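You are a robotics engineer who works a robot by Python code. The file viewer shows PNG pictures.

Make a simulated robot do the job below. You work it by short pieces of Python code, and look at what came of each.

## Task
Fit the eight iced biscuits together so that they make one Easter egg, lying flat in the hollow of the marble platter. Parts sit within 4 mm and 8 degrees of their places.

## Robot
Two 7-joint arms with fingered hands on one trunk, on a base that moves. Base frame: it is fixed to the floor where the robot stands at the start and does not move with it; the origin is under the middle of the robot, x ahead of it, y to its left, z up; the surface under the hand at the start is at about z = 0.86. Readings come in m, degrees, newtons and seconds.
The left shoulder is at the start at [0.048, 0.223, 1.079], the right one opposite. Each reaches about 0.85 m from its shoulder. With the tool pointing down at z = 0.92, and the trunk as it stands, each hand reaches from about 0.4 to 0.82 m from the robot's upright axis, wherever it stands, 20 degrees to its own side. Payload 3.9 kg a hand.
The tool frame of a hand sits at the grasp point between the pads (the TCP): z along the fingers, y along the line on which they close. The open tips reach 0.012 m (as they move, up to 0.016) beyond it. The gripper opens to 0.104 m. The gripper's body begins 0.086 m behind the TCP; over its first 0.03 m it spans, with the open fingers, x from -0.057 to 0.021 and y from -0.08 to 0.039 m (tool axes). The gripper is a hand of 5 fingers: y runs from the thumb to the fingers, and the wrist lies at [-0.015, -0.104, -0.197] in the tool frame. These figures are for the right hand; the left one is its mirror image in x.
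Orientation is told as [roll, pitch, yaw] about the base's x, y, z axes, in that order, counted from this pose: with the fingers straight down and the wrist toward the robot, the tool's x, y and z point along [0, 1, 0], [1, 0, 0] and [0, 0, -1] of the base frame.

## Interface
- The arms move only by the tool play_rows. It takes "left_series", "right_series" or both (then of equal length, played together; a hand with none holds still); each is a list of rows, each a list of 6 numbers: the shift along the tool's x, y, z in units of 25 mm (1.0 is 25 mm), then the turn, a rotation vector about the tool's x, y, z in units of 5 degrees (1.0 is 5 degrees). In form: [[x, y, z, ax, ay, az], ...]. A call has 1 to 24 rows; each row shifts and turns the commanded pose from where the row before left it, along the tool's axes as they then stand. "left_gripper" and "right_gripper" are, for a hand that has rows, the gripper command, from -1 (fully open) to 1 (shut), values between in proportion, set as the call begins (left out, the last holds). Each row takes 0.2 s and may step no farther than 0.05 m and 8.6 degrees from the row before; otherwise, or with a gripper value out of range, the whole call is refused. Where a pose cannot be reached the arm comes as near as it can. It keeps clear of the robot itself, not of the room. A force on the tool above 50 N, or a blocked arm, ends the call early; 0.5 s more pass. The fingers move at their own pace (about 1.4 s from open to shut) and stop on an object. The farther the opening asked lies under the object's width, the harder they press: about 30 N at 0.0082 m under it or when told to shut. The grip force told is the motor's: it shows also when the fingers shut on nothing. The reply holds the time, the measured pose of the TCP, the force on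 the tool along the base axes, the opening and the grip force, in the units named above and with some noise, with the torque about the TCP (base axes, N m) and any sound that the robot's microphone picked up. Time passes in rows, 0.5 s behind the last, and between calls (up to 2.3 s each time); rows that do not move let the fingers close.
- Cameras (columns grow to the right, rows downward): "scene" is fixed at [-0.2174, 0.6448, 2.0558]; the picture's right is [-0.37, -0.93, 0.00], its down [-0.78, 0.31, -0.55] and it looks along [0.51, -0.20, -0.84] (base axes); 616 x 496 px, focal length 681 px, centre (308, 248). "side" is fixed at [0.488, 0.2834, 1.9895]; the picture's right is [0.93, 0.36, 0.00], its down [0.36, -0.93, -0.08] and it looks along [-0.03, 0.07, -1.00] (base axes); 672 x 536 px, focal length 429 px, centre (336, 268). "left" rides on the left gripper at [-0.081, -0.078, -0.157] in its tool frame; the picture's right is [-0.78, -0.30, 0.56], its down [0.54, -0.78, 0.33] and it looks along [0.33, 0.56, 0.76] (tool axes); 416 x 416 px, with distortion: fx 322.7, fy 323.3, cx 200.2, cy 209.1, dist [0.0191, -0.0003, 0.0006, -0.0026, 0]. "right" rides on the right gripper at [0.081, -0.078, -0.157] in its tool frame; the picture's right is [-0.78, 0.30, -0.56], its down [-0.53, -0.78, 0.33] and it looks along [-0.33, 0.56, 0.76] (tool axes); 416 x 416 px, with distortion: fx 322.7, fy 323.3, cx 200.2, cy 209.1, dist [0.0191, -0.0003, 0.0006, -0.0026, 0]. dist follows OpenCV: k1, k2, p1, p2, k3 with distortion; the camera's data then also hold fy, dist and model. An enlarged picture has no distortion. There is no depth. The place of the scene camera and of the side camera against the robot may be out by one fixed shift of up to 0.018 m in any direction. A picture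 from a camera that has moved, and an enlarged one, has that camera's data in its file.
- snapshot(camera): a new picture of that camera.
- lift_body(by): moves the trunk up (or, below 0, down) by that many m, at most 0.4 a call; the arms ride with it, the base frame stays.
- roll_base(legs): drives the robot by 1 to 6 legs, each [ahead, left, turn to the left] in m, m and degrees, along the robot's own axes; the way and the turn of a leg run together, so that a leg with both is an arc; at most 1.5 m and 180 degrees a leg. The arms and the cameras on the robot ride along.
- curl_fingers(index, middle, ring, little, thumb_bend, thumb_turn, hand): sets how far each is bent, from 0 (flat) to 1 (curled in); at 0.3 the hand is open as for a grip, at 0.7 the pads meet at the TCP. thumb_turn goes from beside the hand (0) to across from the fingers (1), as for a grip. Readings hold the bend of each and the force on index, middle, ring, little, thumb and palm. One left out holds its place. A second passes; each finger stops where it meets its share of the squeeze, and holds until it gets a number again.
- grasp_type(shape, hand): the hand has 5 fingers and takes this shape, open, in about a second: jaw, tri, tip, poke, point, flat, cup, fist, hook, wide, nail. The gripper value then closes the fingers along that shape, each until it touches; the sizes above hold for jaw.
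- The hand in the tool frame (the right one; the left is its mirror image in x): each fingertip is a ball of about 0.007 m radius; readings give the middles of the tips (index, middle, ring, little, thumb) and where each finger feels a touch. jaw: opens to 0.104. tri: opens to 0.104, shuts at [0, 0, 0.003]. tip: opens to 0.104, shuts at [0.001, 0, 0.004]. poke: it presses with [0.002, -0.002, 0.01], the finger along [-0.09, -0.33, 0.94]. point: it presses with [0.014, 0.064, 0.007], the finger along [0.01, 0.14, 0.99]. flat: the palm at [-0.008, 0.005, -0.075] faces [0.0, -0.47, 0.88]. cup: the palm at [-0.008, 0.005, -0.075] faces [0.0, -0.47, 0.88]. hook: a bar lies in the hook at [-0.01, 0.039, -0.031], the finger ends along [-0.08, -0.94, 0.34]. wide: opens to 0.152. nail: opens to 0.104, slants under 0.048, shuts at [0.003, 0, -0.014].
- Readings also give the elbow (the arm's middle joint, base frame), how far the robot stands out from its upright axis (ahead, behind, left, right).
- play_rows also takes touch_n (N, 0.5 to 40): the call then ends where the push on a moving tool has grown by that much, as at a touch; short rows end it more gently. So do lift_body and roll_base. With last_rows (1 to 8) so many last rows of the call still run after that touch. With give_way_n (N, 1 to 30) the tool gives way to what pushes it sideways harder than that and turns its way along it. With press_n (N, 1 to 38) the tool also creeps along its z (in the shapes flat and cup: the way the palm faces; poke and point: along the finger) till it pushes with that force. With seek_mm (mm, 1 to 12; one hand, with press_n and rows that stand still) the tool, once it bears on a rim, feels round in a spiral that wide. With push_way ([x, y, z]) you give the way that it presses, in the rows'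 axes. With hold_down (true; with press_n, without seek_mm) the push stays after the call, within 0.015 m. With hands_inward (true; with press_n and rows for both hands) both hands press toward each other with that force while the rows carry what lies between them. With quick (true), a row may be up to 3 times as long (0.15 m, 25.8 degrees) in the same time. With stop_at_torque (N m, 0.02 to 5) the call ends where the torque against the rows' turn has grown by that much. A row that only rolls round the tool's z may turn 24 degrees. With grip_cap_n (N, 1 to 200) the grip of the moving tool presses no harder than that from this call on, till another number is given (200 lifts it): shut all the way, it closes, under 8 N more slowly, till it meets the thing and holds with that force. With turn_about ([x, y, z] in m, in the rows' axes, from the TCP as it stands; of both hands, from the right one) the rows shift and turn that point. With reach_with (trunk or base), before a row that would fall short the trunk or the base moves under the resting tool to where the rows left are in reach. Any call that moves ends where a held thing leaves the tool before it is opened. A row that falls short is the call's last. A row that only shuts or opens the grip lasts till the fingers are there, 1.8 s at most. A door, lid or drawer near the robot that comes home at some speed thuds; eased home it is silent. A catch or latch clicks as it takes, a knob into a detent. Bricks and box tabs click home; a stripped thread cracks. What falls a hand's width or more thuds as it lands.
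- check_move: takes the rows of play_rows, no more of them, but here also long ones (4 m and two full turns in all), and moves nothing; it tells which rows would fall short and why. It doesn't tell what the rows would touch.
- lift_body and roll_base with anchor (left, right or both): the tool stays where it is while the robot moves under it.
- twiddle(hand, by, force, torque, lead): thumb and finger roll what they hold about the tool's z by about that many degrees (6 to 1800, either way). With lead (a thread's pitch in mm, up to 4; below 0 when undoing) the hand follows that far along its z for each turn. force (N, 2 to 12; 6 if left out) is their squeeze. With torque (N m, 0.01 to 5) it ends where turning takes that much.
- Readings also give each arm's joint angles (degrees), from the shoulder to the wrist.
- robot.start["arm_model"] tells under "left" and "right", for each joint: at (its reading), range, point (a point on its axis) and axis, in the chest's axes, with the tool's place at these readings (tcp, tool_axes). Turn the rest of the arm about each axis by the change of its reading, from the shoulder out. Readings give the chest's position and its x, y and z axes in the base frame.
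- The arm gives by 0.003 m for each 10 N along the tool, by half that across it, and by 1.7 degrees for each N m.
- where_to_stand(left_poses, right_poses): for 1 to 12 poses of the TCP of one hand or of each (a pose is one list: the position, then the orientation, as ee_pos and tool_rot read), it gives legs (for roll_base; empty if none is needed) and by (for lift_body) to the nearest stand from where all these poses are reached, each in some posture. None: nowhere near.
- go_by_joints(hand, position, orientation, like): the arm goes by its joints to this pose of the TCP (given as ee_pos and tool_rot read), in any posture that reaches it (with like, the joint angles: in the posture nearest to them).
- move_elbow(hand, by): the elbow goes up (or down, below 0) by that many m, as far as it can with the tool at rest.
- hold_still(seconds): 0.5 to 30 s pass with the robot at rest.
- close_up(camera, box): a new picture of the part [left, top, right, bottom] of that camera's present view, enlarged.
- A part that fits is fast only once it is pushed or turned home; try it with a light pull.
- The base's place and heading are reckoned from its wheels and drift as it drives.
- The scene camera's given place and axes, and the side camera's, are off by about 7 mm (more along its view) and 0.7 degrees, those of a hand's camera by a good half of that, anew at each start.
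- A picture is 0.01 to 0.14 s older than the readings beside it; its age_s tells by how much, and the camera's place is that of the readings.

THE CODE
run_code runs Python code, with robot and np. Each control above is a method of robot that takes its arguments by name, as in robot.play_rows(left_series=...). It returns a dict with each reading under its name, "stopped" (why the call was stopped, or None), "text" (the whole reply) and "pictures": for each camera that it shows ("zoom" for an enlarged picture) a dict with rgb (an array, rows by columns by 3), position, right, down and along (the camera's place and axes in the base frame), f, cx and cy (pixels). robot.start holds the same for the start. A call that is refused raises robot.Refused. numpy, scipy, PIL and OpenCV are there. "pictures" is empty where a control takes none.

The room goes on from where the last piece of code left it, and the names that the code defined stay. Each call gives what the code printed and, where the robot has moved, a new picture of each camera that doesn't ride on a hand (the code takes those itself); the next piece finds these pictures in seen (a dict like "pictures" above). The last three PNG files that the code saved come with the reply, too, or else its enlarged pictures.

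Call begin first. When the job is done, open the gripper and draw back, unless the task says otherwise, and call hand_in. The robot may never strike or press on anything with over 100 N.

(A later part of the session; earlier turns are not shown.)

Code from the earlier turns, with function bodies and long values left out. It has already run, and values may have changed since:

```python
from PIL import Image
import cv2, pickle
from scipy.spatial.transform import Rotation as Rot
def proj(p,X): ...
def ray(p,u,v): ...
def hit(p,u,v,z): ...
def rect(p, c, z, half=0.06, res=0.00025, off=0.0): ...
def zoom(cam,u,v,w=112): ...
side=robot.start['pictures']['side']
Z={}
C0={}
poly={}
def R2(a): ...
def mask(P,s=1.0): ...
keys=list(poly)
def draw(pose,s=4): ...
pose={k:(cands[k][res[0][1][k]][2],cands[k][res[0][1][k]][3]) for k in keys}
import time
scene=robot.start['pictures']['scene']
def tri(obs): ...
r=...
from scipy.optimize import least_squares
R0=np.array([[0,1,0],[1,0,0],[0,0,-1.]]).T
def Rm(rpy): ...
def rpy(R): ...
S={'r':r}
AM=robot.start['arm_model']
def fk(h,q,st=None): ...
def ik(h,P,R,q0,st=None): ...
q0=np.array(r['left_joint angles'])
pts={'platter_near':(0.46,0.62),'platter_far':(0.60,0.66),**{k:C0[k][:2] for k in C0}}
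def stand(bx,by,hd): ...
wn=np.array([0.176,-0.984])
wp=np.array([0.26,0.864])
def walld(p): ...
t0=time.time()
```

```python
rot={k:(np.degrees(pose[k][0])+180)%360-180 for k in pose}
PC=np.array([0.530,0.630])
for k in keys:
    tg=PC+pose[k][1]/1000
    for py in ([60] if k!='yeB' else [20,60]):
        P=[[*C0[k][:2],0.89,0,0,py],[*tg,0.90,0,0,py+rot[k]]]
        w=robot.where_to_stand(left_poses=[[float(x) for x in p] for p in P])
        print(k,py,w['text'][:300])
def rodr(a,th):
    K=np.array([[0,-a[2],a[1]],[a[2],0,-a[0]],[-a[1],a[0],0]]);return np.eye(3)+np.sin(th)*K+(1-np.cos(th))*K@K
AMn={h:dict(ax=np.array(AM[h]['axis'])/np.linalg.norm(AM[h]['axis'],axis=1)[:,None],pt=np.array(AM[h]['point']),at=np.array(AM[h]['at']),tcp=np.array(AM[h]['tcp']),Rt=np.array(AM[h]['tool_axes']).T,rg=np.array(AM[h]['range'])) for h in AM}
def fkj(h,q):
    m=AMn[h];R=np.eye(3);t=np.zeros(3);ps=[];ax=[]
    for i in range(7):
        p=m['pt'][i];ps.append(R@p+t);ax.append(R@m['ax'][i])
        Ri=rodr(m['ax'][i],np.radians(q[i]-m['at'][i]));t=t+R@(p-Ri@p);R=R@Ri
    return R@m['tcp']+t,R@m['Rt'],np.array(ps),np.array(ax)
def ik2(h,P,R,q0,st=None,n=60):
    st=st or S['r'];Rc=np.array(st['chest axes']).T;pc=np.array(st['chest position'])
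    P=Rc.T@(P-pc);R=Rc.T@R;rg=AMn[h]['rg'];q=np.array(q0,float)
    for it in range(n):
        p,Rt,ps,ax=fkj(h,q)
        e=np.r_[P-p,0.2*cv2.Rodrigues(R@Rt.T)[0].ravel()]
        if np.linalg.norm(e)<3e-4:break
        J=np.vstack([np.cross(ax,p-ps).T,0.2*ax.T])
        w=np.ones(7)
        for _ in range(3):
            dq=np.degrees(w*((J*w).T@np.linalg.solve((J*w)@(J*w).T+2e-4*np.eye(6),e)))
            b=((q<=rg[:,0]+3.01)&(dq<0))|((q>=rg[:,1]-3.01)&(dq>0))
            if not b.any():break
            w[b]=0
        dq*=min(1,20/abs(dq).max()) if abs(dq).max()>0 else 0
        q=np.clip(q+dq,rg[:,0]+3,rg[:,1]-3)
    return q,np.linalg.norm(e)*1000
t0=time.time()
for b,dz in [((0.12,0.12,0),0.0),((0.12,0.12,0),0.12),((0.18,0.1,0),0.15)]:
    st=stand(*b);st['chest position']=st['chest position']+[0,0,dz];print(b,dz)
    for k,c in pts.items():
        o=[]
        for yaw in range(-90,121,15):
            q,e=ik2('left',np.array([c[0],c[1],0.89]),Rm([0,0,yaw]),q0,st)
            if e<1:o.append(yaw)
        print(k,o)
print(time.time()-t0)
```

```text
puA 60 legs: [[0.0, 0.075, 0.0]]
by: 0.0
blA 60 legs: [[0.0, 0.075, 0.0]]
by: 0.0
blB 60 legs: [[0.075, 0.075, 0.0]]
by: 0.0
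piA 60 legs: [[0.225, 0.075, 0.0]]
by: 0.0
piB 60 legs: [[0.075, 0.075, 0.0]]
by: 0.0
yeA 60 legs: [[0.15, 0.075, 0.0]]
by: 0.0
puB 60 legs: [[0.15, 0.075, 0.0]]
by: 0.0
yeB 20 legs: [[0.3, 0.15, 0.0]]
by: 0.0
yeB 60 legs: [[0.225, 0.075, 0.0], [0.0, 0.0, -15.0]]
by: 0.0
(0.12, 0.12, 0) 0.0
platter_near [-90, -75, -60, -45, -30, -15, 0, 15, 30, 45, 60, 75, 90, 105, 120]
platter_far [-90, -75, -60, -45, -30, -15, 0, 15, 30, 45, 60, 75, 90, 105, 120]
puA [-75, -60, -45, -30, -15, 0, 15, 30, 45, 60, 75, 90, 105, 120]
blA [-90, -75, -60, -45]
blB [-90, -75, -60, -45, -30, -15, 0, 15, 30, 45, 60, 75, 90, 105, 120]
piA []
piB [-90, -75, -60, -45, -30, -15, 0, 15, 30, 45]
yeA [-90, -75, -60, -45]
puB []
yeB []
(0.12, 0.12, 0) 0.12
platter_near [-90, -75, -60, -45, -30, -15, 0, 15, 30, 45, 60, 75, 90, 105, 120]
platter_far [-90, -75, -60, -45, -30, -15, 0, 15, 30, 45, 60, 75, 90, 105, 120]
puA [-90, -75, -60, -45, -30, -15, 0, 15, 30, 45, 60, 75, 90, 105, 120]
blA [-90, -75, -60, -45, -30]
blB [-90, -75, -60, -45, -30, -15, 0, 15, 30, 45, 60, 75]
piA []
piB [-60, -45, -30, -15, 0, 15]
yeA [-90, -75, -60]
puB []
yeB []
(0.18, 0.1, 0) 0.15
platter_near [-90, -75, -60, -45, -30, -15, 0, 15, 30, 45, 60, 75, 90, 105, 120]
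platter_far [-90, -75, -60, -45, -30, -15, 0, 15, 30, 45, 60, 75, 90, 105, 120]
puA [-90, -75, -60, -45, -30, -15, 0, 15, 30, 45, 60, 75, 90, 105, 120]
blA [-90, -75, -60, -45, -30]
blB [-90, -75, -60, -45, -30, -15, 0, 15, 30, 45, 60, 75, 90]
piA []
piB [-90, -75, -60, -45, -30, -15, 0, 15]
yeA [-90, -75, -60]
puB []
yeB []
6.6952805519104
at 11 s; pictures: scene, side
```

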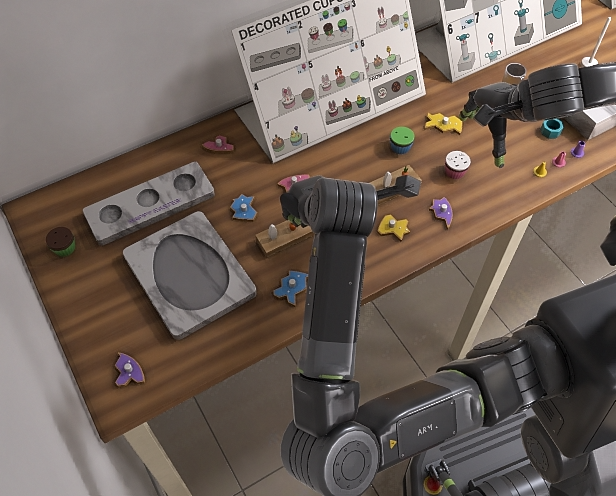

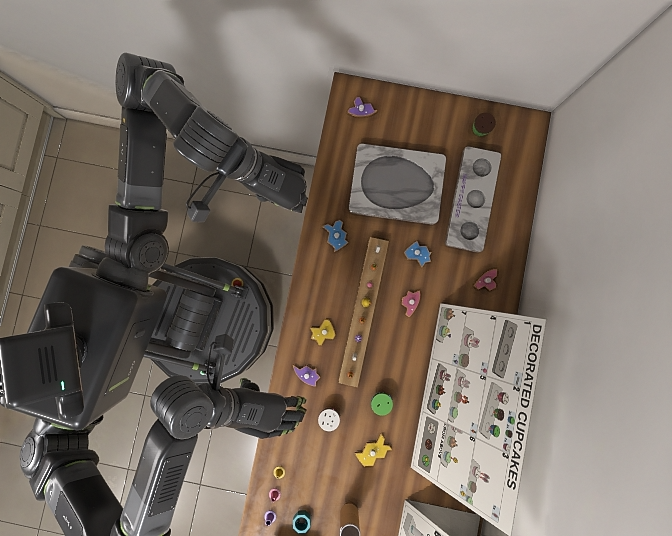

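```python
rng=np.random.default_rng(1)
def ikall(h,P,R,st,n=12):
    rg=AMn[h]['rg'];out=[]
    for i in range(n):
        q,e=ik2(h,P,R,rng.uniform(rg[:,0],rg[:,1]),st,n=50)
        if e<1:out.append(q)
    return out
st=stand(0.15,0.075,0)
t0=time.time()
for k,yaws in {'platter_far':[-45,0,45],'yeA':[-30,0,30,60],'puB':[-45,0,30],'piA':[0,30],'yeB':[-45,-20],'blA':[0,45]}.items():
    for yaw in yaws:
        o=ikall('left',np.array([*pts[k],0.89]),Rm([0,0,yaw]),st,20)
        print(k,yaw,len(o),[x.round().astype(int).tolist() for x in o[:3]])
print(time.time()-t0)
print([np.linalg.norm(AMn['left']['pt'][3]-AMn['left']['pt'][1]),np.linalg.norm(AMn['left']['pt'][5]-AMn['left']['pt'][3])])
```

```text
platter_far -45 16 [[60, 79, -39, 62, -68, 83, 114], [58, 79, -36, 62, 110, -84, -66], [46, 72, -13, 62, -82, 91, 116]]
platter_far 0 13 [[-25, 144, -40, 88, 55, 33, 83], [-25, 144, -40, 88, 55, 33, 83], [-19, 138, -35, 88, -142, -27, -86]]
platter_far 45 14 [[154, 26, 144, 100, 17, 2, 165], [-18, 143, -28, 100, -89, 13, -99], [57, 91, -48, 100, -121, 70, -120]]
yeA -30 0 []
yeA 0 0 []
yeA 30 0 []
yeA 60 4 [[160, -8, -139, 133, -66, 55, -22], [132, 14, -118, 133, 97, -91, 168], [114, 20, -103, 133, -89, 111, -10]]
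puB -45 3 [[69, 25, -61, 138, 51, -97, 49], [133, 24, -122, 138, 57, -44, 87], [82, 30, -73, 138, 56, -86, 57]]
puB 0 1 [[151, -3, -125, 135, 75, -53, 138]]
puB 30 4 [[122, 2, -105, 126, 84, -97, 151], [109, 4, -96, 126, 77, -112, 148], [109, 4, -96, 126, -102, 111, -32]]
piA 0 15 [[122, 3, 143, 60, 70, 39, 120], [91, 48, -75, 60, 73, -60, 13], [98, 48, -88, 60, 81, -55, 14]]
piA 30 16 [[74, 36, -39, 64, 31, -83, 39], [-63, 140, 52, 64, 82, -52, 61], [-58, 144, 40, 64, -89, 47, -119]]
yeB -45 5 [[79, 2, -60, 77, -129, 77, -162], [78, 2, -60, 77, 51, -77, 18], [61, -17, -27, 77, 19, -93, -4]]
yeB -20 11 [[68, -9, -47, 79, -159, 93, -146], [105, 3, -99, 79, 66, -64, 65], [68, -9, -47, 79, -160, 94, -146]]
blA 0 0 []
blA 45 0 []
7.11583137512207
[np.float64(0.32814449561130843), np.float64(0.3031231597882286)]
at 11 s; pictures: none, as the robot has not moved
```

```python
def upd(r):
    S['r']=r;return r
def cur(h='left'):
    r=S['r'];return np.array(r[h+'_ee_pos']),Rm(r[h+'_tool_rot'])
def rows_between(P0,Ra,P1,Rb,step=0.025,astep=6.0,nmin=1):
    rv=Rot.from_matrix(Ra.T@Rb).as_rotvec()
    n=int(max(nmin,np.ceil(np.linalg.norm(P1-P0)/step),np.ceil(np.degrees(np.linalg.norm(rv))/astep)))
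    rows=[];R=Ra.copy();dR=Rot.from_rotvec(rv/n).as_matrix()
    for i in range(n):
        rows.append([float(x) for x in np.r_[R.T@(P1-P0)/n/0.025,np.degrees(rv/n)/5]]);R=R@dR
    return rows
def brief(h='left'):
    r=S['r'];print('pos',r[h+'_ee_pos'],'rot',r[h+'_tool_rot'],'F',r[h+'_ft_force'],'w',r[h+'_width'],'gf',r[h+'_gripper_force'],'q',r[h+'_joint angles'],'elb',r[h+'_elbow'],'stop',r['stopped'])
def chk(P,o,h='left',**kw):
    P0,Ra=cur(h);rows=rows_between(P0,Ra,np.array(P,float),Rm(o),**kw)
    t=robot.check_move(**{h+'_series':rows[:24]})['text'];print(t);return t
def go(P,o,h='left',step=0.025,astep=6.0,nmin=1,quiet=False,tail=0,**kw):
    P0,Ra=cur(h);rows=rows_between(P0,Ra,np.array(P,float),Rm(o),step,astep,nmin)+[[0.]*6]*tail
    for i in range(0,len(rows),24):
        r=upd(robot.play_rows(**{h+'_series':rows[i:i+24]},**kw))
        if r['stopped']:break
    if not quiet or r['stopped']:brief(h)
    return r
upd(robot.grasp_type(shape='tri',hand='left'))
for i in range(4):
    upd(robot.hold_still(seconds=0.5));brief()
chk([0.32,-0.33,1.16],[0,0,0],'right')
```

```text
pos [0.3318, 0.4076, 1.1775] rot [-0.2, 0.1, 0.0] F [0.5, 0.3, 0.6] w 0.0967 gf 0.0 q [35.9, 111.9, 16.8, 108.8, 112.9, -89.8, 23.7] elb [0.005, 0.5244, 1.2009] stop None
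pos [0.3318, 0.4076, 1.1775] rot [-0.2, 0.1, 0.0] F [-1.2, 0.6, 0.5] w 0.0967 gf 0.1 q [35.9, 111.9, 16.8, 108.8, 112.9, -89.8, 23.7] elb [0.005, 0.5244, 1.2009] stop None
pos [0.3318, 0.4076, 1.1775] rot [-0.2, 0.1, 0.0] F [0.8, -0.9, -0.3] w 0.0967 gf 0.0 q [35.9, 111.9, 16.8, 108.8, 112.9, -89.8, 23.7] elb [0.005, 0.5244, 1.2009] stop None
pos [0.3318, 0.4076, 1.1775] rot [-0.2, 0.1, 0.0] F [-0.2, -0.9, 0.3] w 0.0967 gf 0.0 q [35.9, 111.9, 16.8, 108.8, 112.9, -89.8, 23.7] elb [0.005, 0.5244, 1.2009] stop None
every row is in reach
right fingertips at the last pose, as now bent (base frame): [[0.378, -0.326, 1.157], [0.379, -0.343, 1.156], [0.379, -0.36, 1.16], [0.377, -0.375, 1.179], [0.261, -0.332, 1.158]]
at 14 s; pictures: scene, side
```

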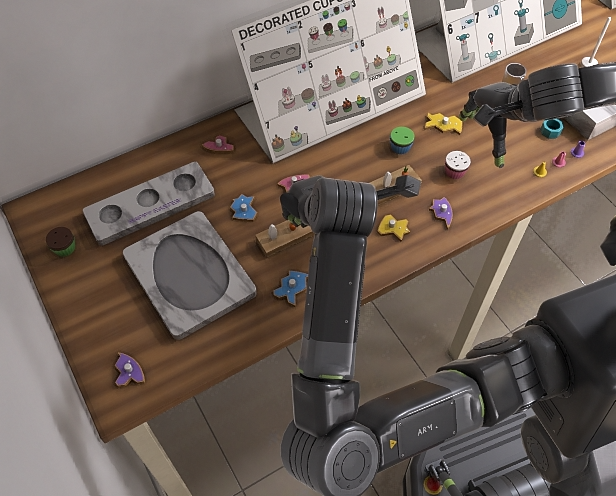

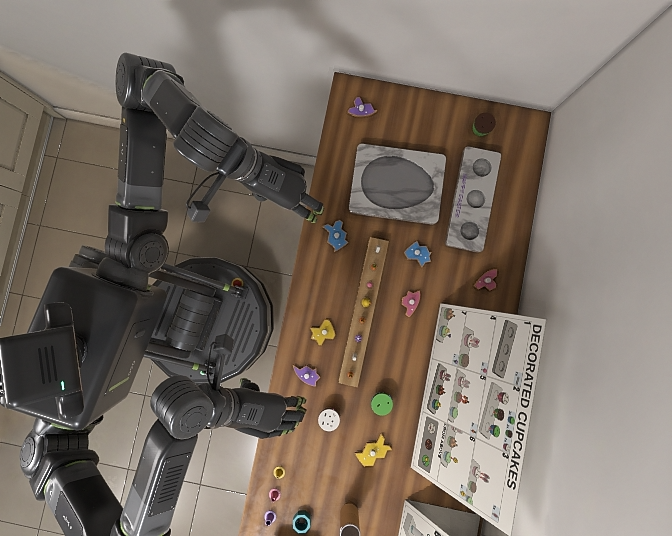

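```python
go([0.32,-0.33,1.16],[0,0,0],'right')
r=upd(robot.roll_base(legs=[[0.04,0.08,0]]));print(r['text'])
chk([0.50,0.60,1.02],[0,0,10])
```

```text
pos [0.3219, -0.3293, 1.1593] rot [0.0, -0.1, -0.1] F [0.3, -1.0, 0.7] w 0.1035 gf 0.0 q [137.7, 76.1, -69.1, 120.2, -76.7, 110.1, -133.3] elb [0.1173, -0.5369, 1.1436] stop None
time_s: 22.1
left_ee_pos: [0.371, 0.4854, 1.1786]
left_tool_rot: [-0.1, 0.0, 0.0]
left_ft_force: [-0.5, -0.2, 0.3]
left_ft_torque: [0.04, 0.03, 0.01]
left_width: 0.0967
left_gripper_force: 0.1
left_shape: tri
left_bend: [0.31, 0.3, 0.95, 0.96, 0.33, 0.98]
left_finger forces: [0.0, 0.0, 0.0, 0.0, 0.0, 0.0]
left_fingertips: [[-0.0089, 0.0586, 0.0032], [0.009, 0.0592, 0.004], [0.0251, -0.0066, -0.0546], [0.0368, -0.0083, -0.0623], [0.0004, -0.0593, 0.0022]]
left_joint angles: [36.0, 111.6, 16.7, 108.7, 112.7, -89.9, 23.5]
left_elbow: [0.0461, 0.6095, 1.1969]
right_ee_pos: [0.3628, -0.2502, 1.1605]
right_tool_rot: [0.0, -0.1, -0.1]
right_ft_force: [-0.6, -0.4, 0.7]
right_ft_torque: [0.01, 0.0, 0.02]
right_width: 0.1035
right_gripper_force: 0.1
right_shape: jaw
right_bend: [0.3, 0.3, 0.3, 0.3, 0.3, 0.97]
right_finger forces: [0.0, 0.0, 0.0, 0.0, 0.0, 0.0]
right_fingertips: [[0.0059, 0.0576, 0.0032], [-0.0106, 0.0585, 0.0041], [-0.0278, 0.0584, -0.0004], [-0.0429, 0.0566, -0.0184], [0.0, -0.0597, 0.0022]]
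right_joint angles: [137.6, 76.1, -69.1, 120.2, -76.8, 110.1, -133.4]
right_elbow: [0.1587, -0.4586, 1.1461]
trunk travel left (down, up): [-0.2, 0.191]
robot x, y, heading: [0.0402, 0.0772, -0.0]
stands out: [0.408, 0.416, 0.601, 0.608]
chest position: [0.0476, 0.0789, 1.0829]
chest axes: [[0.9914, 0.0002, -0.1306], [-0.0002, 1.0, 0.0001], [0.1306, 0.0, 0.9914]]
every row is in reach
left fingertips at the last pose, as now bent (base frame): [[0.562, 0.603, 1.015], [0.558, 0.621, 1.014], [0.491, 0.625, 1.073], [0.488, 0.637, 1.08], [0.443, 0.592, 1.016]]
at 22 s; pictures: scene, side
```

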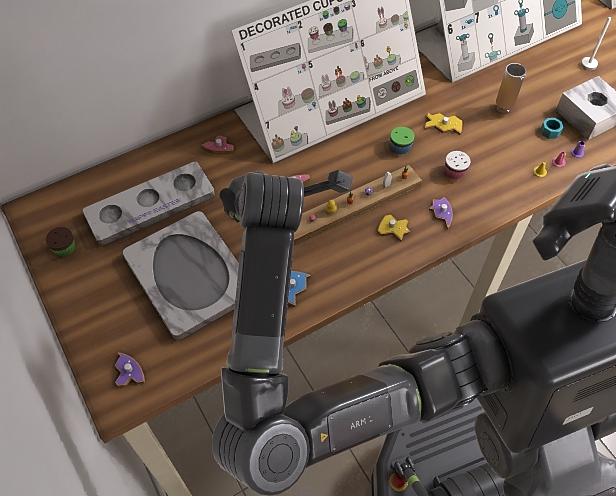

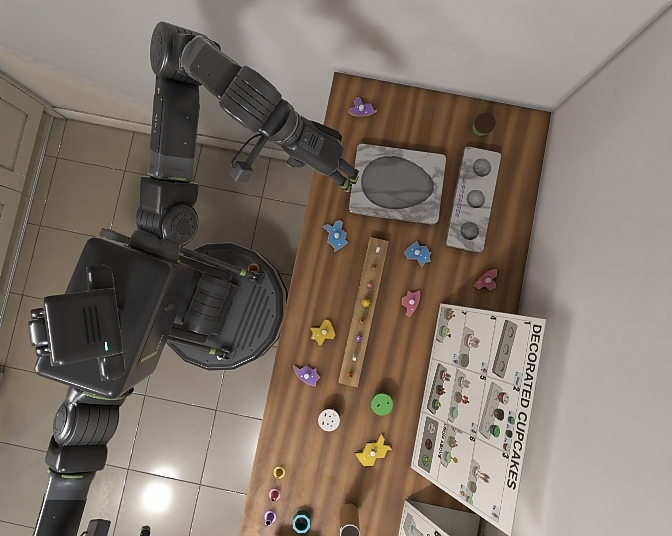

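```python
def snap(cam='left'):
    r=robot.snapshot(camera=cam);p=r['pictures'][cam]
    if cam=='left':p['P'],p['R']=cur()
    return p
def hz(X,half=0.06):
    # enlarged hand-camera picture round world point X
    P,R=cur();pc=P+R@np.array([-0.081,-0.078,-0.157])
    p={'position':pc,'right':R@np.array([-0.776,-0.298,0.556]),'down':R@np.array([0.535,-0.777,0.332]),'along':R@np.array([0.333,0.555,0.762]),'f':322.7,'cx':200.2,'cy':209.1}
    u,v=proj(p,X);w=min(416,max(70,2*half*322.7/((np.array(X)-pc)@p['along'])))
    z=zoom('left',u,v,int(w));z['P']=P;z['R']=R;return z
CAL=[]
go([0.50,0.55,1.03],[0,0,10],left_gripper=0.5,tail=2)
p=snap();CAL.append(p)
z=hz([*C0['blA'][:2],0.87])
Image.fromarray(np.hstack([p['rgb'],z['rgb']])).resize((1664,832)).save('a.png')
print({a:b for a,b in p.items() if a!='rgb'});print({a:b for a,b in z.items() if a!='rgb'})
```

```text
pos [0.5023, 0.5526, 1.0284] rot [0.0, 0.2, 10.0] F [0.0, 0.3, -0.6] w 0.0252 gf 0.1 q [9.5, 107.4, 10.6, 103.7, 92.8, -64.8, 29.0] elb [0.1024, 0.6171, 1.181] stop None
{'position': array([0.4389, 0.4595, 1.1866]), 'right': array([-0.1598, -0.8151, -0.5568]), 'down': array([-0.8575,  0.3941, -0.3308]), 'along': array([ 0.4891,  0.4245, -0.762 ]), 'f': 322.7, 'cx': 200.2, 'cy': 209.1, 'fy': 323.3, 'dist': array([ 0.0191, -0.0003,  0.0006, -0.0026,  0.    ]), 'model': 'radial', 'age_s': 0.055, 'P': array([0.5023, 0.5526, 1.0284]), 'R': array([[-1.73648178e-01,  9.84801753e-01, -3.43762058e-03],
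       [ 9.84807753e-01,  1.73647120e-01, -6.06145257e-04],
       [ 5.42101086e-20, -3.49065142e-03, -9.99993908e-01]])}
{'position': array([0.4389, 0.4595, 1.1866]), 'right': array([-0.1598, -0.8151, -0.5568]), 'down': array([-0.8575,  0.3941, -0.3308]), 'along': array([ 0.4891,  0.4245, -0.762 ]), 'f': 797.9, 'cx': -115.8, 'cy': -91.7, 'age_s': 0.055, 'P': array([0.5023, 0.5526, 1.0284]), 'R': array([[-1.73648178e-01,  9.84801753e-01, -3.43762058e-03],
       [ 9.84807753e-01,  1.73647120e-01, -6.06145257e-04],
       [ 5.42101086e-20, -3.49065142e-03, -9.99993908e-01]])}
at 27 s; pictures: scene, side, a.png
```

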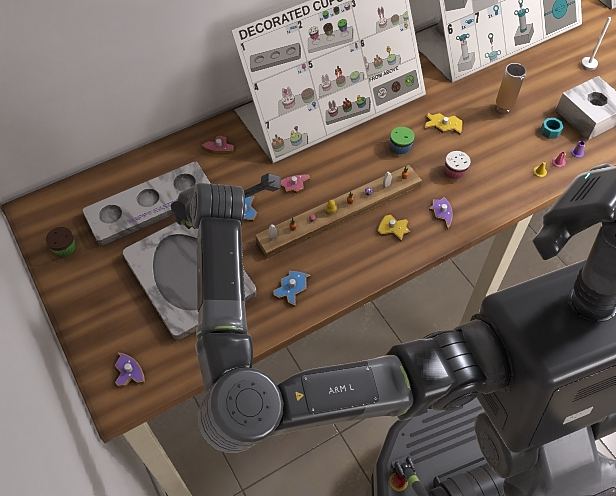

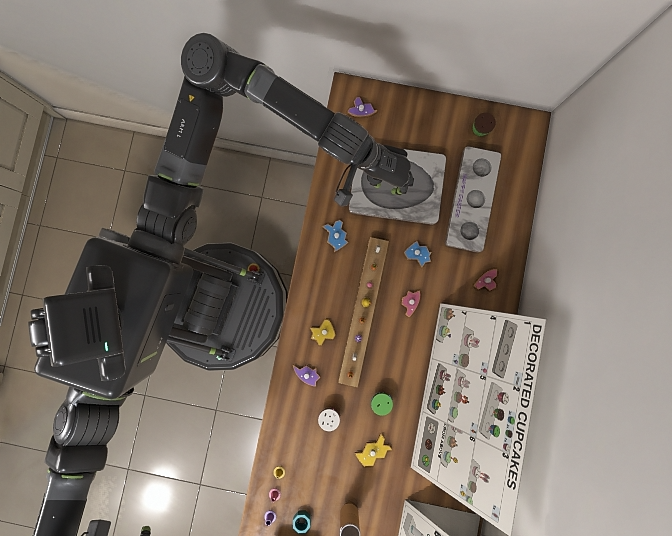

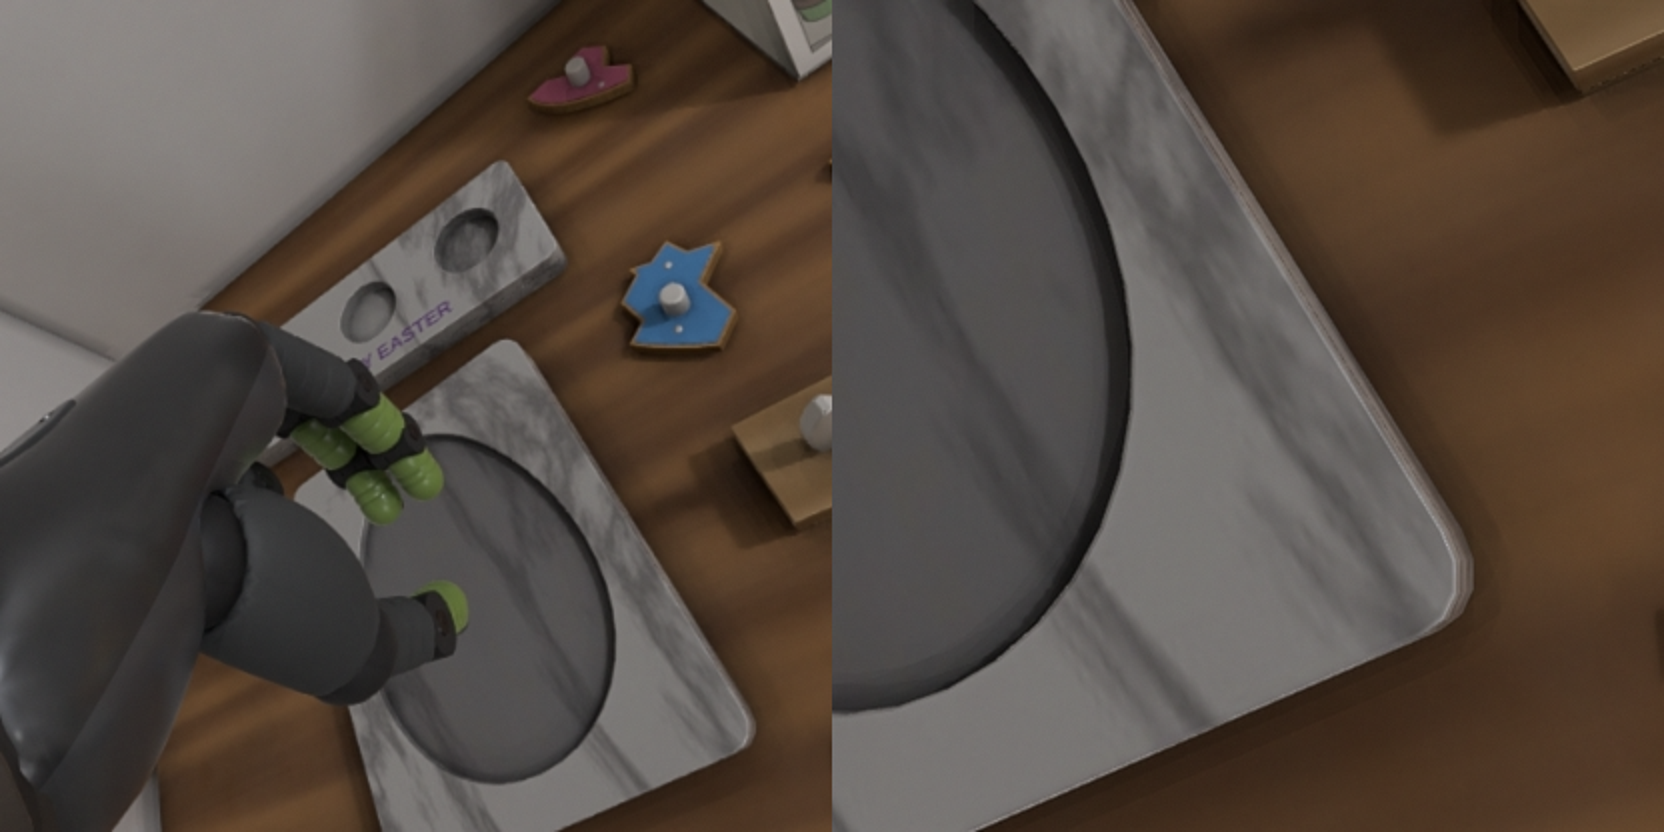

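```python
from scipy import ndimage as ndi
def chroma(im):
    im=cv2.GaussianBlur(im.astype(np.float32),(0,0),0.6)+2;return im/im.sum(-1,keepdims=True)
HUE={'pu':(255,295),'bl':(190,225),'pi':(318,355),'ye':(42,60)}
def hsv(im):
    h=cv2.cvtColor(im.astype(np.float32)/255,cv2.COLOR_RGB2HSV);return h[...,0],h[...,1],h[...,2]
def icing(p,c,up=3):
    # sub-pixel points on the icing's edge where plain biscuit lies outside of it
    im=p['rgb'];H,Sa,V=hsv(cv2.GaussianBlur(im,(0,0),0.7));lo,hi=HUE[c]
    m=(H>lo)&(H<hi)&(Sa>(0.6 if c=='ye' else 0.28))&(V>0.12)
    m=ndi.binary_opening(m,iterations=2)
    if m.sum()<30:return np.zeros((0,2)),m
    ch=chroma(im);ci=np.median(ch[ndi.binary_erosion(m,iterations=1)],0)
    br=(H>20)&(H<39)&(Sa>0.35)&(V>0.12)
    ring=ndi.binary_dilation(m,iterations=4)&~ndi.binary_dilation(m,iterations=1)&br
    cb=np.median(ch[ring],0) if ring.sum()>5 else np.array([.48,.34,.18])
    s=((ch-cb)@(ci-cb))/np.sum((ci-cb)**2)
    s=np.where(ndi.binary_dilation(m,iterations=4),s,0).astype(np.float32)
    su=cv2.resize(s,None,fx=up,fy=up,interpolation=cv2.INTER_LINEAR)
    cs,_=cv2.findContours((su>0.5).astype(np.uint8),cv2.RETR_EXTERNAL,cv2.CHAIN_APPROX_NONE)
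    out=[]
    for q in cs:
        if len(q)<40*up:continue
        q=q[:,0].astype(float);q=ndi.gaussian_filter1d(q,up*0.7,axis=0,mode='wrap')
        t=np.roll(q,-4,0)-np.roll(q,4,0);t/=np.linalg.norm(t,axis=1)[:,None]+1e-9
        n=np.stack([-t[:,1],t[:,0]],1)
        q=(q+0.5*n+0.5)/up   # pixel coords with the pixel's middle at +0.5
        ok=np.zeros(len(q),bool)
        for d in (1.5,2.5):
            o=np.clip(np.floor(q+d*n).astype(int),0,[im.shape[1]-1,im.shape[0]-1]);ok|=br[o[:,1],o[:,0]]
        ok&=(q[:,0]>3)&(q[:,1]>3)&(q[:,0]<im.shape[1]-3)&(q[:,1]<im.shape[0]-3)
        out.append(q[ok][::up])
    return (np.vstack(out) if out else np.zeros((0,2))),m
def rays(p,uv):
    xn=(uv[:,0]-p['cx'])/p['f'];yn=(uv[:,1]-p['cy'])/p.get('fy',p['f'])
    if 'dist' in p:
        q=cv2.undistortPoints(np.stack([xn,yn],1)[:,None],np.eye(3),np.array(p['dist'],float))[:,0];xn,yn=q.T
    return p['along']+xn[:,None]*p['right']+yn[:,None]*p['down']
def hits(p,uv,z):
    d=rays(p,uv);return p['position']+((z-p['position'][2])/d[:,2])[:,None]*d
ICE={};tiles=[]
for k in keys:
    uv,m=icing(Z[k],k[:2]);X=(hits(Z[k],uv,0.87)[:,:2]-C0[k][:2])*1000
    X=X[np.linalg.norm(X,axis=1)<58];ICE[k]=X
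    im=rect(Z[k],C0[k],0.87,0.06,0.0003,off=0.5).copy()
    for x in X: im[int(200-x[1]/0.3),int(200+x[0]/0.3)]=(0,255,0)
    cv2.polylines(im,[np.round(np.stack([200+poly[k][:,0]/.3,200-poly[k][:,1]/.3],1)).astype(np.int32)],True,(255,255,255),1)
    tiles.append(im);print(k,len(X))
Image.fromarray(np.vstack([np.hstack(tiles[:4]),np.hstack(tiles[4:])])).save('a.png')
```

```text
puA 415
blA 481
blB 423
piA 370
piB 379
yeA 466
puB 381
yeB 614
at 27 s; pictures: a.png
```

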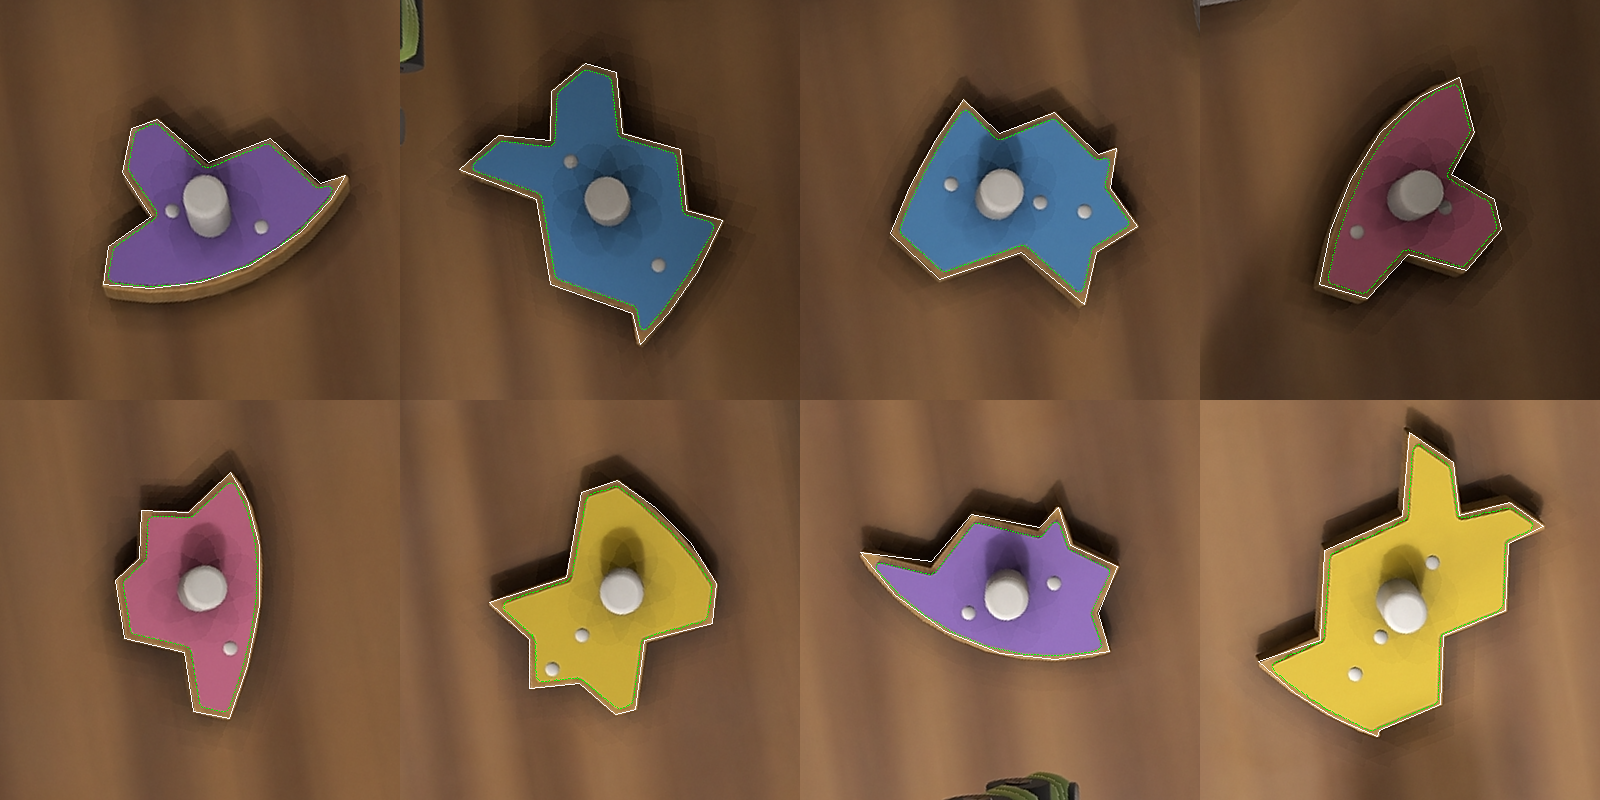

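```python
def sdf_from(X,res=0.1,half=70):
    n=int(2*half/res);m=np.zeros((n,n),np.uint8)
    cv2.fillPoly(m,[np.round(((X+half)/res-0.5)*16).astype(np.int32)],1,shift=4)
    d=(ndi.distance_transform_edt(1-m)-ndi.distance_transform_edt(m))*res+0.05
    return ndi.gaussian_filter(d,2).astype(np.float32)
SDF={k:sdf_from(ICE[k]) for k in keys}
def sd(k,X,F=None):
    F=SDF[k] if F is None else F
    h=F.shape[0]*0.05
    return ndi.map_coordinates(F,[(X[:,1]+h)/0.1-0.5,(X[:,0]+h)/0.1-0.5],order=1,mode='nearest')
def collect(ks):
    p=snap();p['z']={}
    for k in ks:
        X=np.array([*C0[k][:2],0.87]);u,v=proj(p,X)
        if (X-p['position'])@p['along']>0.05 and 15<u<400 and 15<v<400:
            p['z'][k]=hz(X,0.065)
    return p
CAL=[collect(keys)]
for P,o in [([0.57,0.53,0.97],[0,0,10]),([0.60,0.50,0.96],[0,0,-30]),([0.60,0.52,1.0],[0,0,45]),([0.50,0.50,1.0],[0,0,-30]),([0.43,0.48,0.97],[0,0,-30])]:
    t=chk(P,o)
    if not t.startswith('every'):continue
    go(P,o,tail=2);CAL.append(collect(keys));print(list(CAL[-1]['z']))
ims=[c['rgb'] for c in CAL]
while len(ims)<6:ims.append(ims[0]*0)
Image.fromarray(np.vstack([np.hstack(ims[:3]),np.hstack(ims[3:6])])).save('a.png')
```

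```text
every row is in reach
left fingertips at the last pose, as now bent (base frame): [[0.591, 0.525, 0.966], [0.588, 0.542, 0.966], [0.558, 0.553, 1.025], [0.555, 0.563, 1.032], [0.549, 0.526, 0.967]]
pos [0.5699, 0.5289, 0.9694] rot [-0.1, -0.1, 10.0] F [-0.8, 0.7, -0.8] w 0.0252 gf 0.0 q [-17.1, 118.1, 18.9, 97.4, 93.6, -46.7, 35.7] elb [0.1732, 0.5879, 1.2185] stop None
['blB', 'piA']
every row is in reach
left fingertips at the last pose, as now bent (base frame): [[0.613, 0.484, 0.957], [0.622, 0.498, 0.957], [0.606, 0.526, 1.016], [0.611, 0.536, 1.023], [0.582, 0.511, 0.958]]
pos [0.5996, 0.5005, 0.9604] rot [0.0, 0.0, -30.1] F [-0.3, -0.6, -0.5] w 0.0252 gf 0.1 q [-38.7, 117.0, 40.7, 79.9, 126.6, -51.3, -29.1] elb [0.2146, 0.5878, 1.179] stop None
['blB', 'piA', 'piB']
every row is in reach
left fingertips at the last pose, as now bent (base frame): [[0.62, 0.528, 0.996], [0.608, 0.54, 0.996], [0.577, 0.532, 1.055], [0.569, 0.539, 1.062], [0.585, 0.505, 0.997]]
pos [0.5998, 0.5195, 0.999] rot [0.0, -0.1, 45.4] F [-1.4, -0.1, 1.1] w 0.0252 gf 0.0 q [-24.6, 135.2, 22.1, 91.4, 90.3, -60.6, 78.0] elb [0.2283, 0.5271, 1.271] stop None
['puA', 'blB']
every row is in reach
left fingertips at the last pose, as now bent (base frame): [[0.513, 0.484, 0.997], [0.522, 0.498, 0.997], [0.507, 0.526, 1.056], [0.512, 0.536, 1.063], [0.482, 0.511, 0.998]]
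pos [0.5001, 0.501, 1.0008] rot [0.0, -0.1, -30.3] F [0.4, 0.9, -0.5] w 0.0252 gf 0.1 q [-7.2, 101.1, 26.8, 99.5, 113.2, -63.9, -17.2] elb [0.1231, 0.6208, 1.1456] stop None
['blB', 'piA', 'piB']
every row is in reach
left fingertips at the last pose, as now bent (base frame): [[0.443, 0.463, 0.966], [0.452, 0.477, 0.966], [0.437, 0.505, 1.025], [0.441, 0.515, 1.032], [0.412, 0.49, 0.967]]
pos [0.4316, 0.4783, 0.9713] rot [0.0, 0.1, -30.0] F [0.0, -0.5, -0.5] w 0.0252 gf 0.0 q [2.3, 77.4, 32.9, 116.6, 95.1, -83.5, -6.6] elb [0.1001, 0.6248, 1.0136] stop None
['blA', 'blB', 'piA', 'piB']
at 40 s; pictures: scene, side, a.png
```

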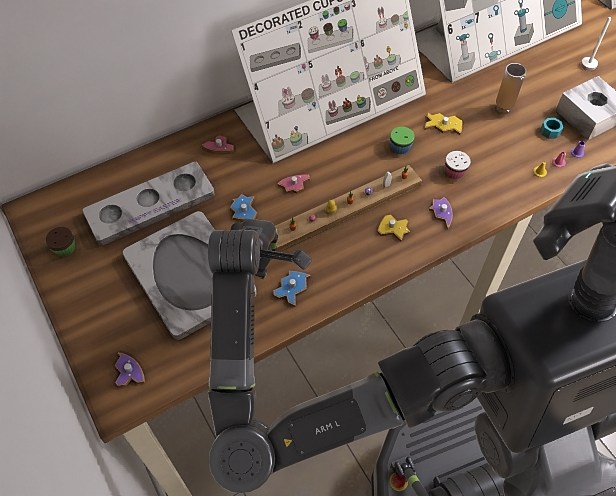

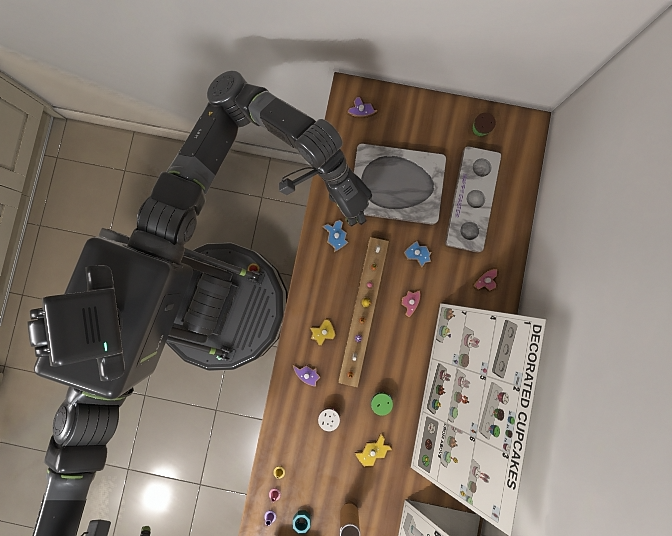

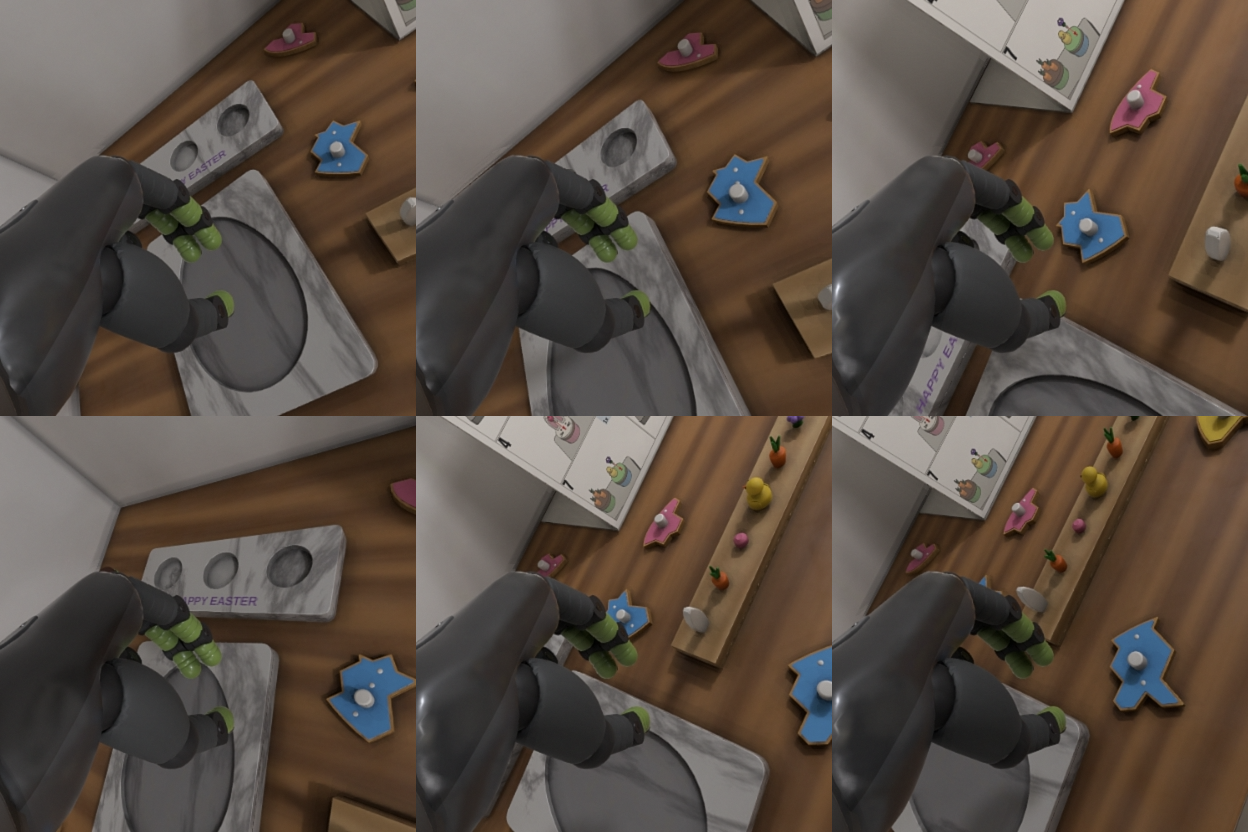

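```python
for P,o in [([0.42,0.46,0.935],[0,0,-10]),([0.43,0.46,0.935],[0,0,25]),([0.45,0.50,1.0],[0,0,10]),([0.60,0.50,1.0],[0,0,10]),([0.63,0.48,0.935],[0,0,-20]),([0.63,0.48,0.935],[0,0,20]),([0.63,0.485,0.935],[0,0,55])]:
    t=chk(P,o)
    if not t.startswith('every'):continue
    go(P,o,tail=2);CAL.append(collect(keys));print(list(CAL[-1]['z']))
ims=[c['rgb'] for c in CAL[6:]]
while len(ims)<8:ims.append(ims[0]*0)
Image.fromarray(np.vstack([np.hstack(ims[:4]),np.hstack(ims[4:8])])).save('a.png')
```

```text
every row is in reach
left fingertips at the last pose, as now bent (base frame): [[0.437, 0.45, 0.93], [0.44, 0.467, 0.93], [0.416, 0.487, 0.989], [0.417, 0.498, 0.996], [0.398, 0.465, 0.931]]
pos [0.4181, 0.4602, 0.9335] rot [-0.1, -0.1, -9.9] F [0.0, 0.0, -0.4] w 0.0252 gf 0.1 q [-3.0, 70.5, 34.9, 129.8, 76.4, -85.3, 19.0] elb [0.0848, 0.6138, 0.9769] stop None
['blA', 'blB', 'piA', 'piB']
every row is in reach
left fingertips at the last pose, as now bent (base frame): [[0.452, 0.462, 0.931], [0.445, 0.478, 0.931], [0.414, 0.481, 0.99], [0.408, 0.49, 0.997], [0.411, 0.452, 0.932]]
pos [0.4297, 0.4604, 0.9343] rot [-0.1, 0.1, 25.0] F [0.1, 0.7, 0.0] w 0.0252 gf 0.0 q [-0.7, 89.4, 20.9, 135.2, 64.1, -86.2, 69.1] elb [0.1073, 0.6289, 1.0819] stop None
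['blA', 'blB']
every row is in reach
left fingertips at the last pose, as now bent (base frame): [[0.472, 0.496, 0.997], [0.469, 0.513, 0.997], [0.44, 0.524, 1.056], [0.437, 0.534, 1.063], [0.43, 0.497, 0.998]]
pos [0.4502, 0.4989, 1.0021] rot [0.1, -0.1, 9.9] F [-0.9, 0.0, -0.4] w 0.0252 gf 0.0 q [6.5, 87.0, 28.0, 121.4, 77.6, -86.1, 38.6] elb [0.1053, 0.6308, 1.0681] stop None
['blA', 'blB', 'piA', 'piB']
every row is in reach
left fingertips at the last pose, as now bent (base frame): [[0.622, 0.497, 0.994], [0.619, 0.514, 0.994], [0.59, 0.525, 1.053], [0.587, 0.536, 1.06], [0.58, 0.498, 0.995]]
pos [0.6023, 0.5017, 0.998] rot [0.2, 0.0, 10.0] F [0.7, -0.2, 0.8] w 0.0252 gf 0.0 q [-26.1, 122.0, 31.9, 92.0, 94.8, -51.9, 36.5] elb [0.2046, 0.574, 1.22] stop None
['blB', 'piA']
every row is in reach
left fingertips at the last pose, as now bent (base frame): [[0.644, 0.466, 0.931], [0.65, 0.482, 0.931], [0.63, 0.506, 0.99], [0.633, 0.517, 0.997], [0.608, 0.487, 0.932]]
pos [0.6297, 0.4791, 0.9344] rot [0.0, 0.3, -20.0] F [0.9, -1.0, 0.2] w 0.0252 gf 0.1 q [-45.4, 120.7, 44.4, 81.3, 115.8, -44.4, -9.9] elb [0.2427, 0.5759, 1.1744] stop None
['blB', 'piA', 'piB']
every row is in reach
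left fingertips at the last pose, as now bent (base frame): [[0.65, 0.48, 0.932], [0.644, 0.496, 0.932], [0.613, 0.502, 0.991], [0.608, 0.512, 0.998], [0.609, 0.474, 0.933]]
pos [0.6284, 0.4798, 0.9357] rot [-0.4, -0.3, 19.9] F [0.7, -0.2, -0.2] w 0.0252 gf 0.0 q [-34.8, 130.6, 27.5, 92.3, 86.0, -44.2, 60.2] elb [0.2504, 0.5443, 1.2335] stop None
['blB', 'piA']
every row is in reach
left fingertips at the last pose, as now bent (base frame): [[0.648, 0.498, 0.931], [0.634, 0.507, 0.931], [0.606, 0.494, 0.99], [0.596, 0.5, 0.997], [0.618, 0.469, 0.932]]
pos [0.6302, 0.4855, 0.9344] rot [0.1, 0.4, 55.1] F [0.9, 0.9, 0.0] w 0.0252 gf 0.0 q [-42.6, 137.3, 36.4, 87.0, 81.9, -68.7, 94.5] elb [0.2892, 0.5169, 1.2263] stop None
['blB', 'piA']
at 52 s; pictures: scene, side, a.png
```

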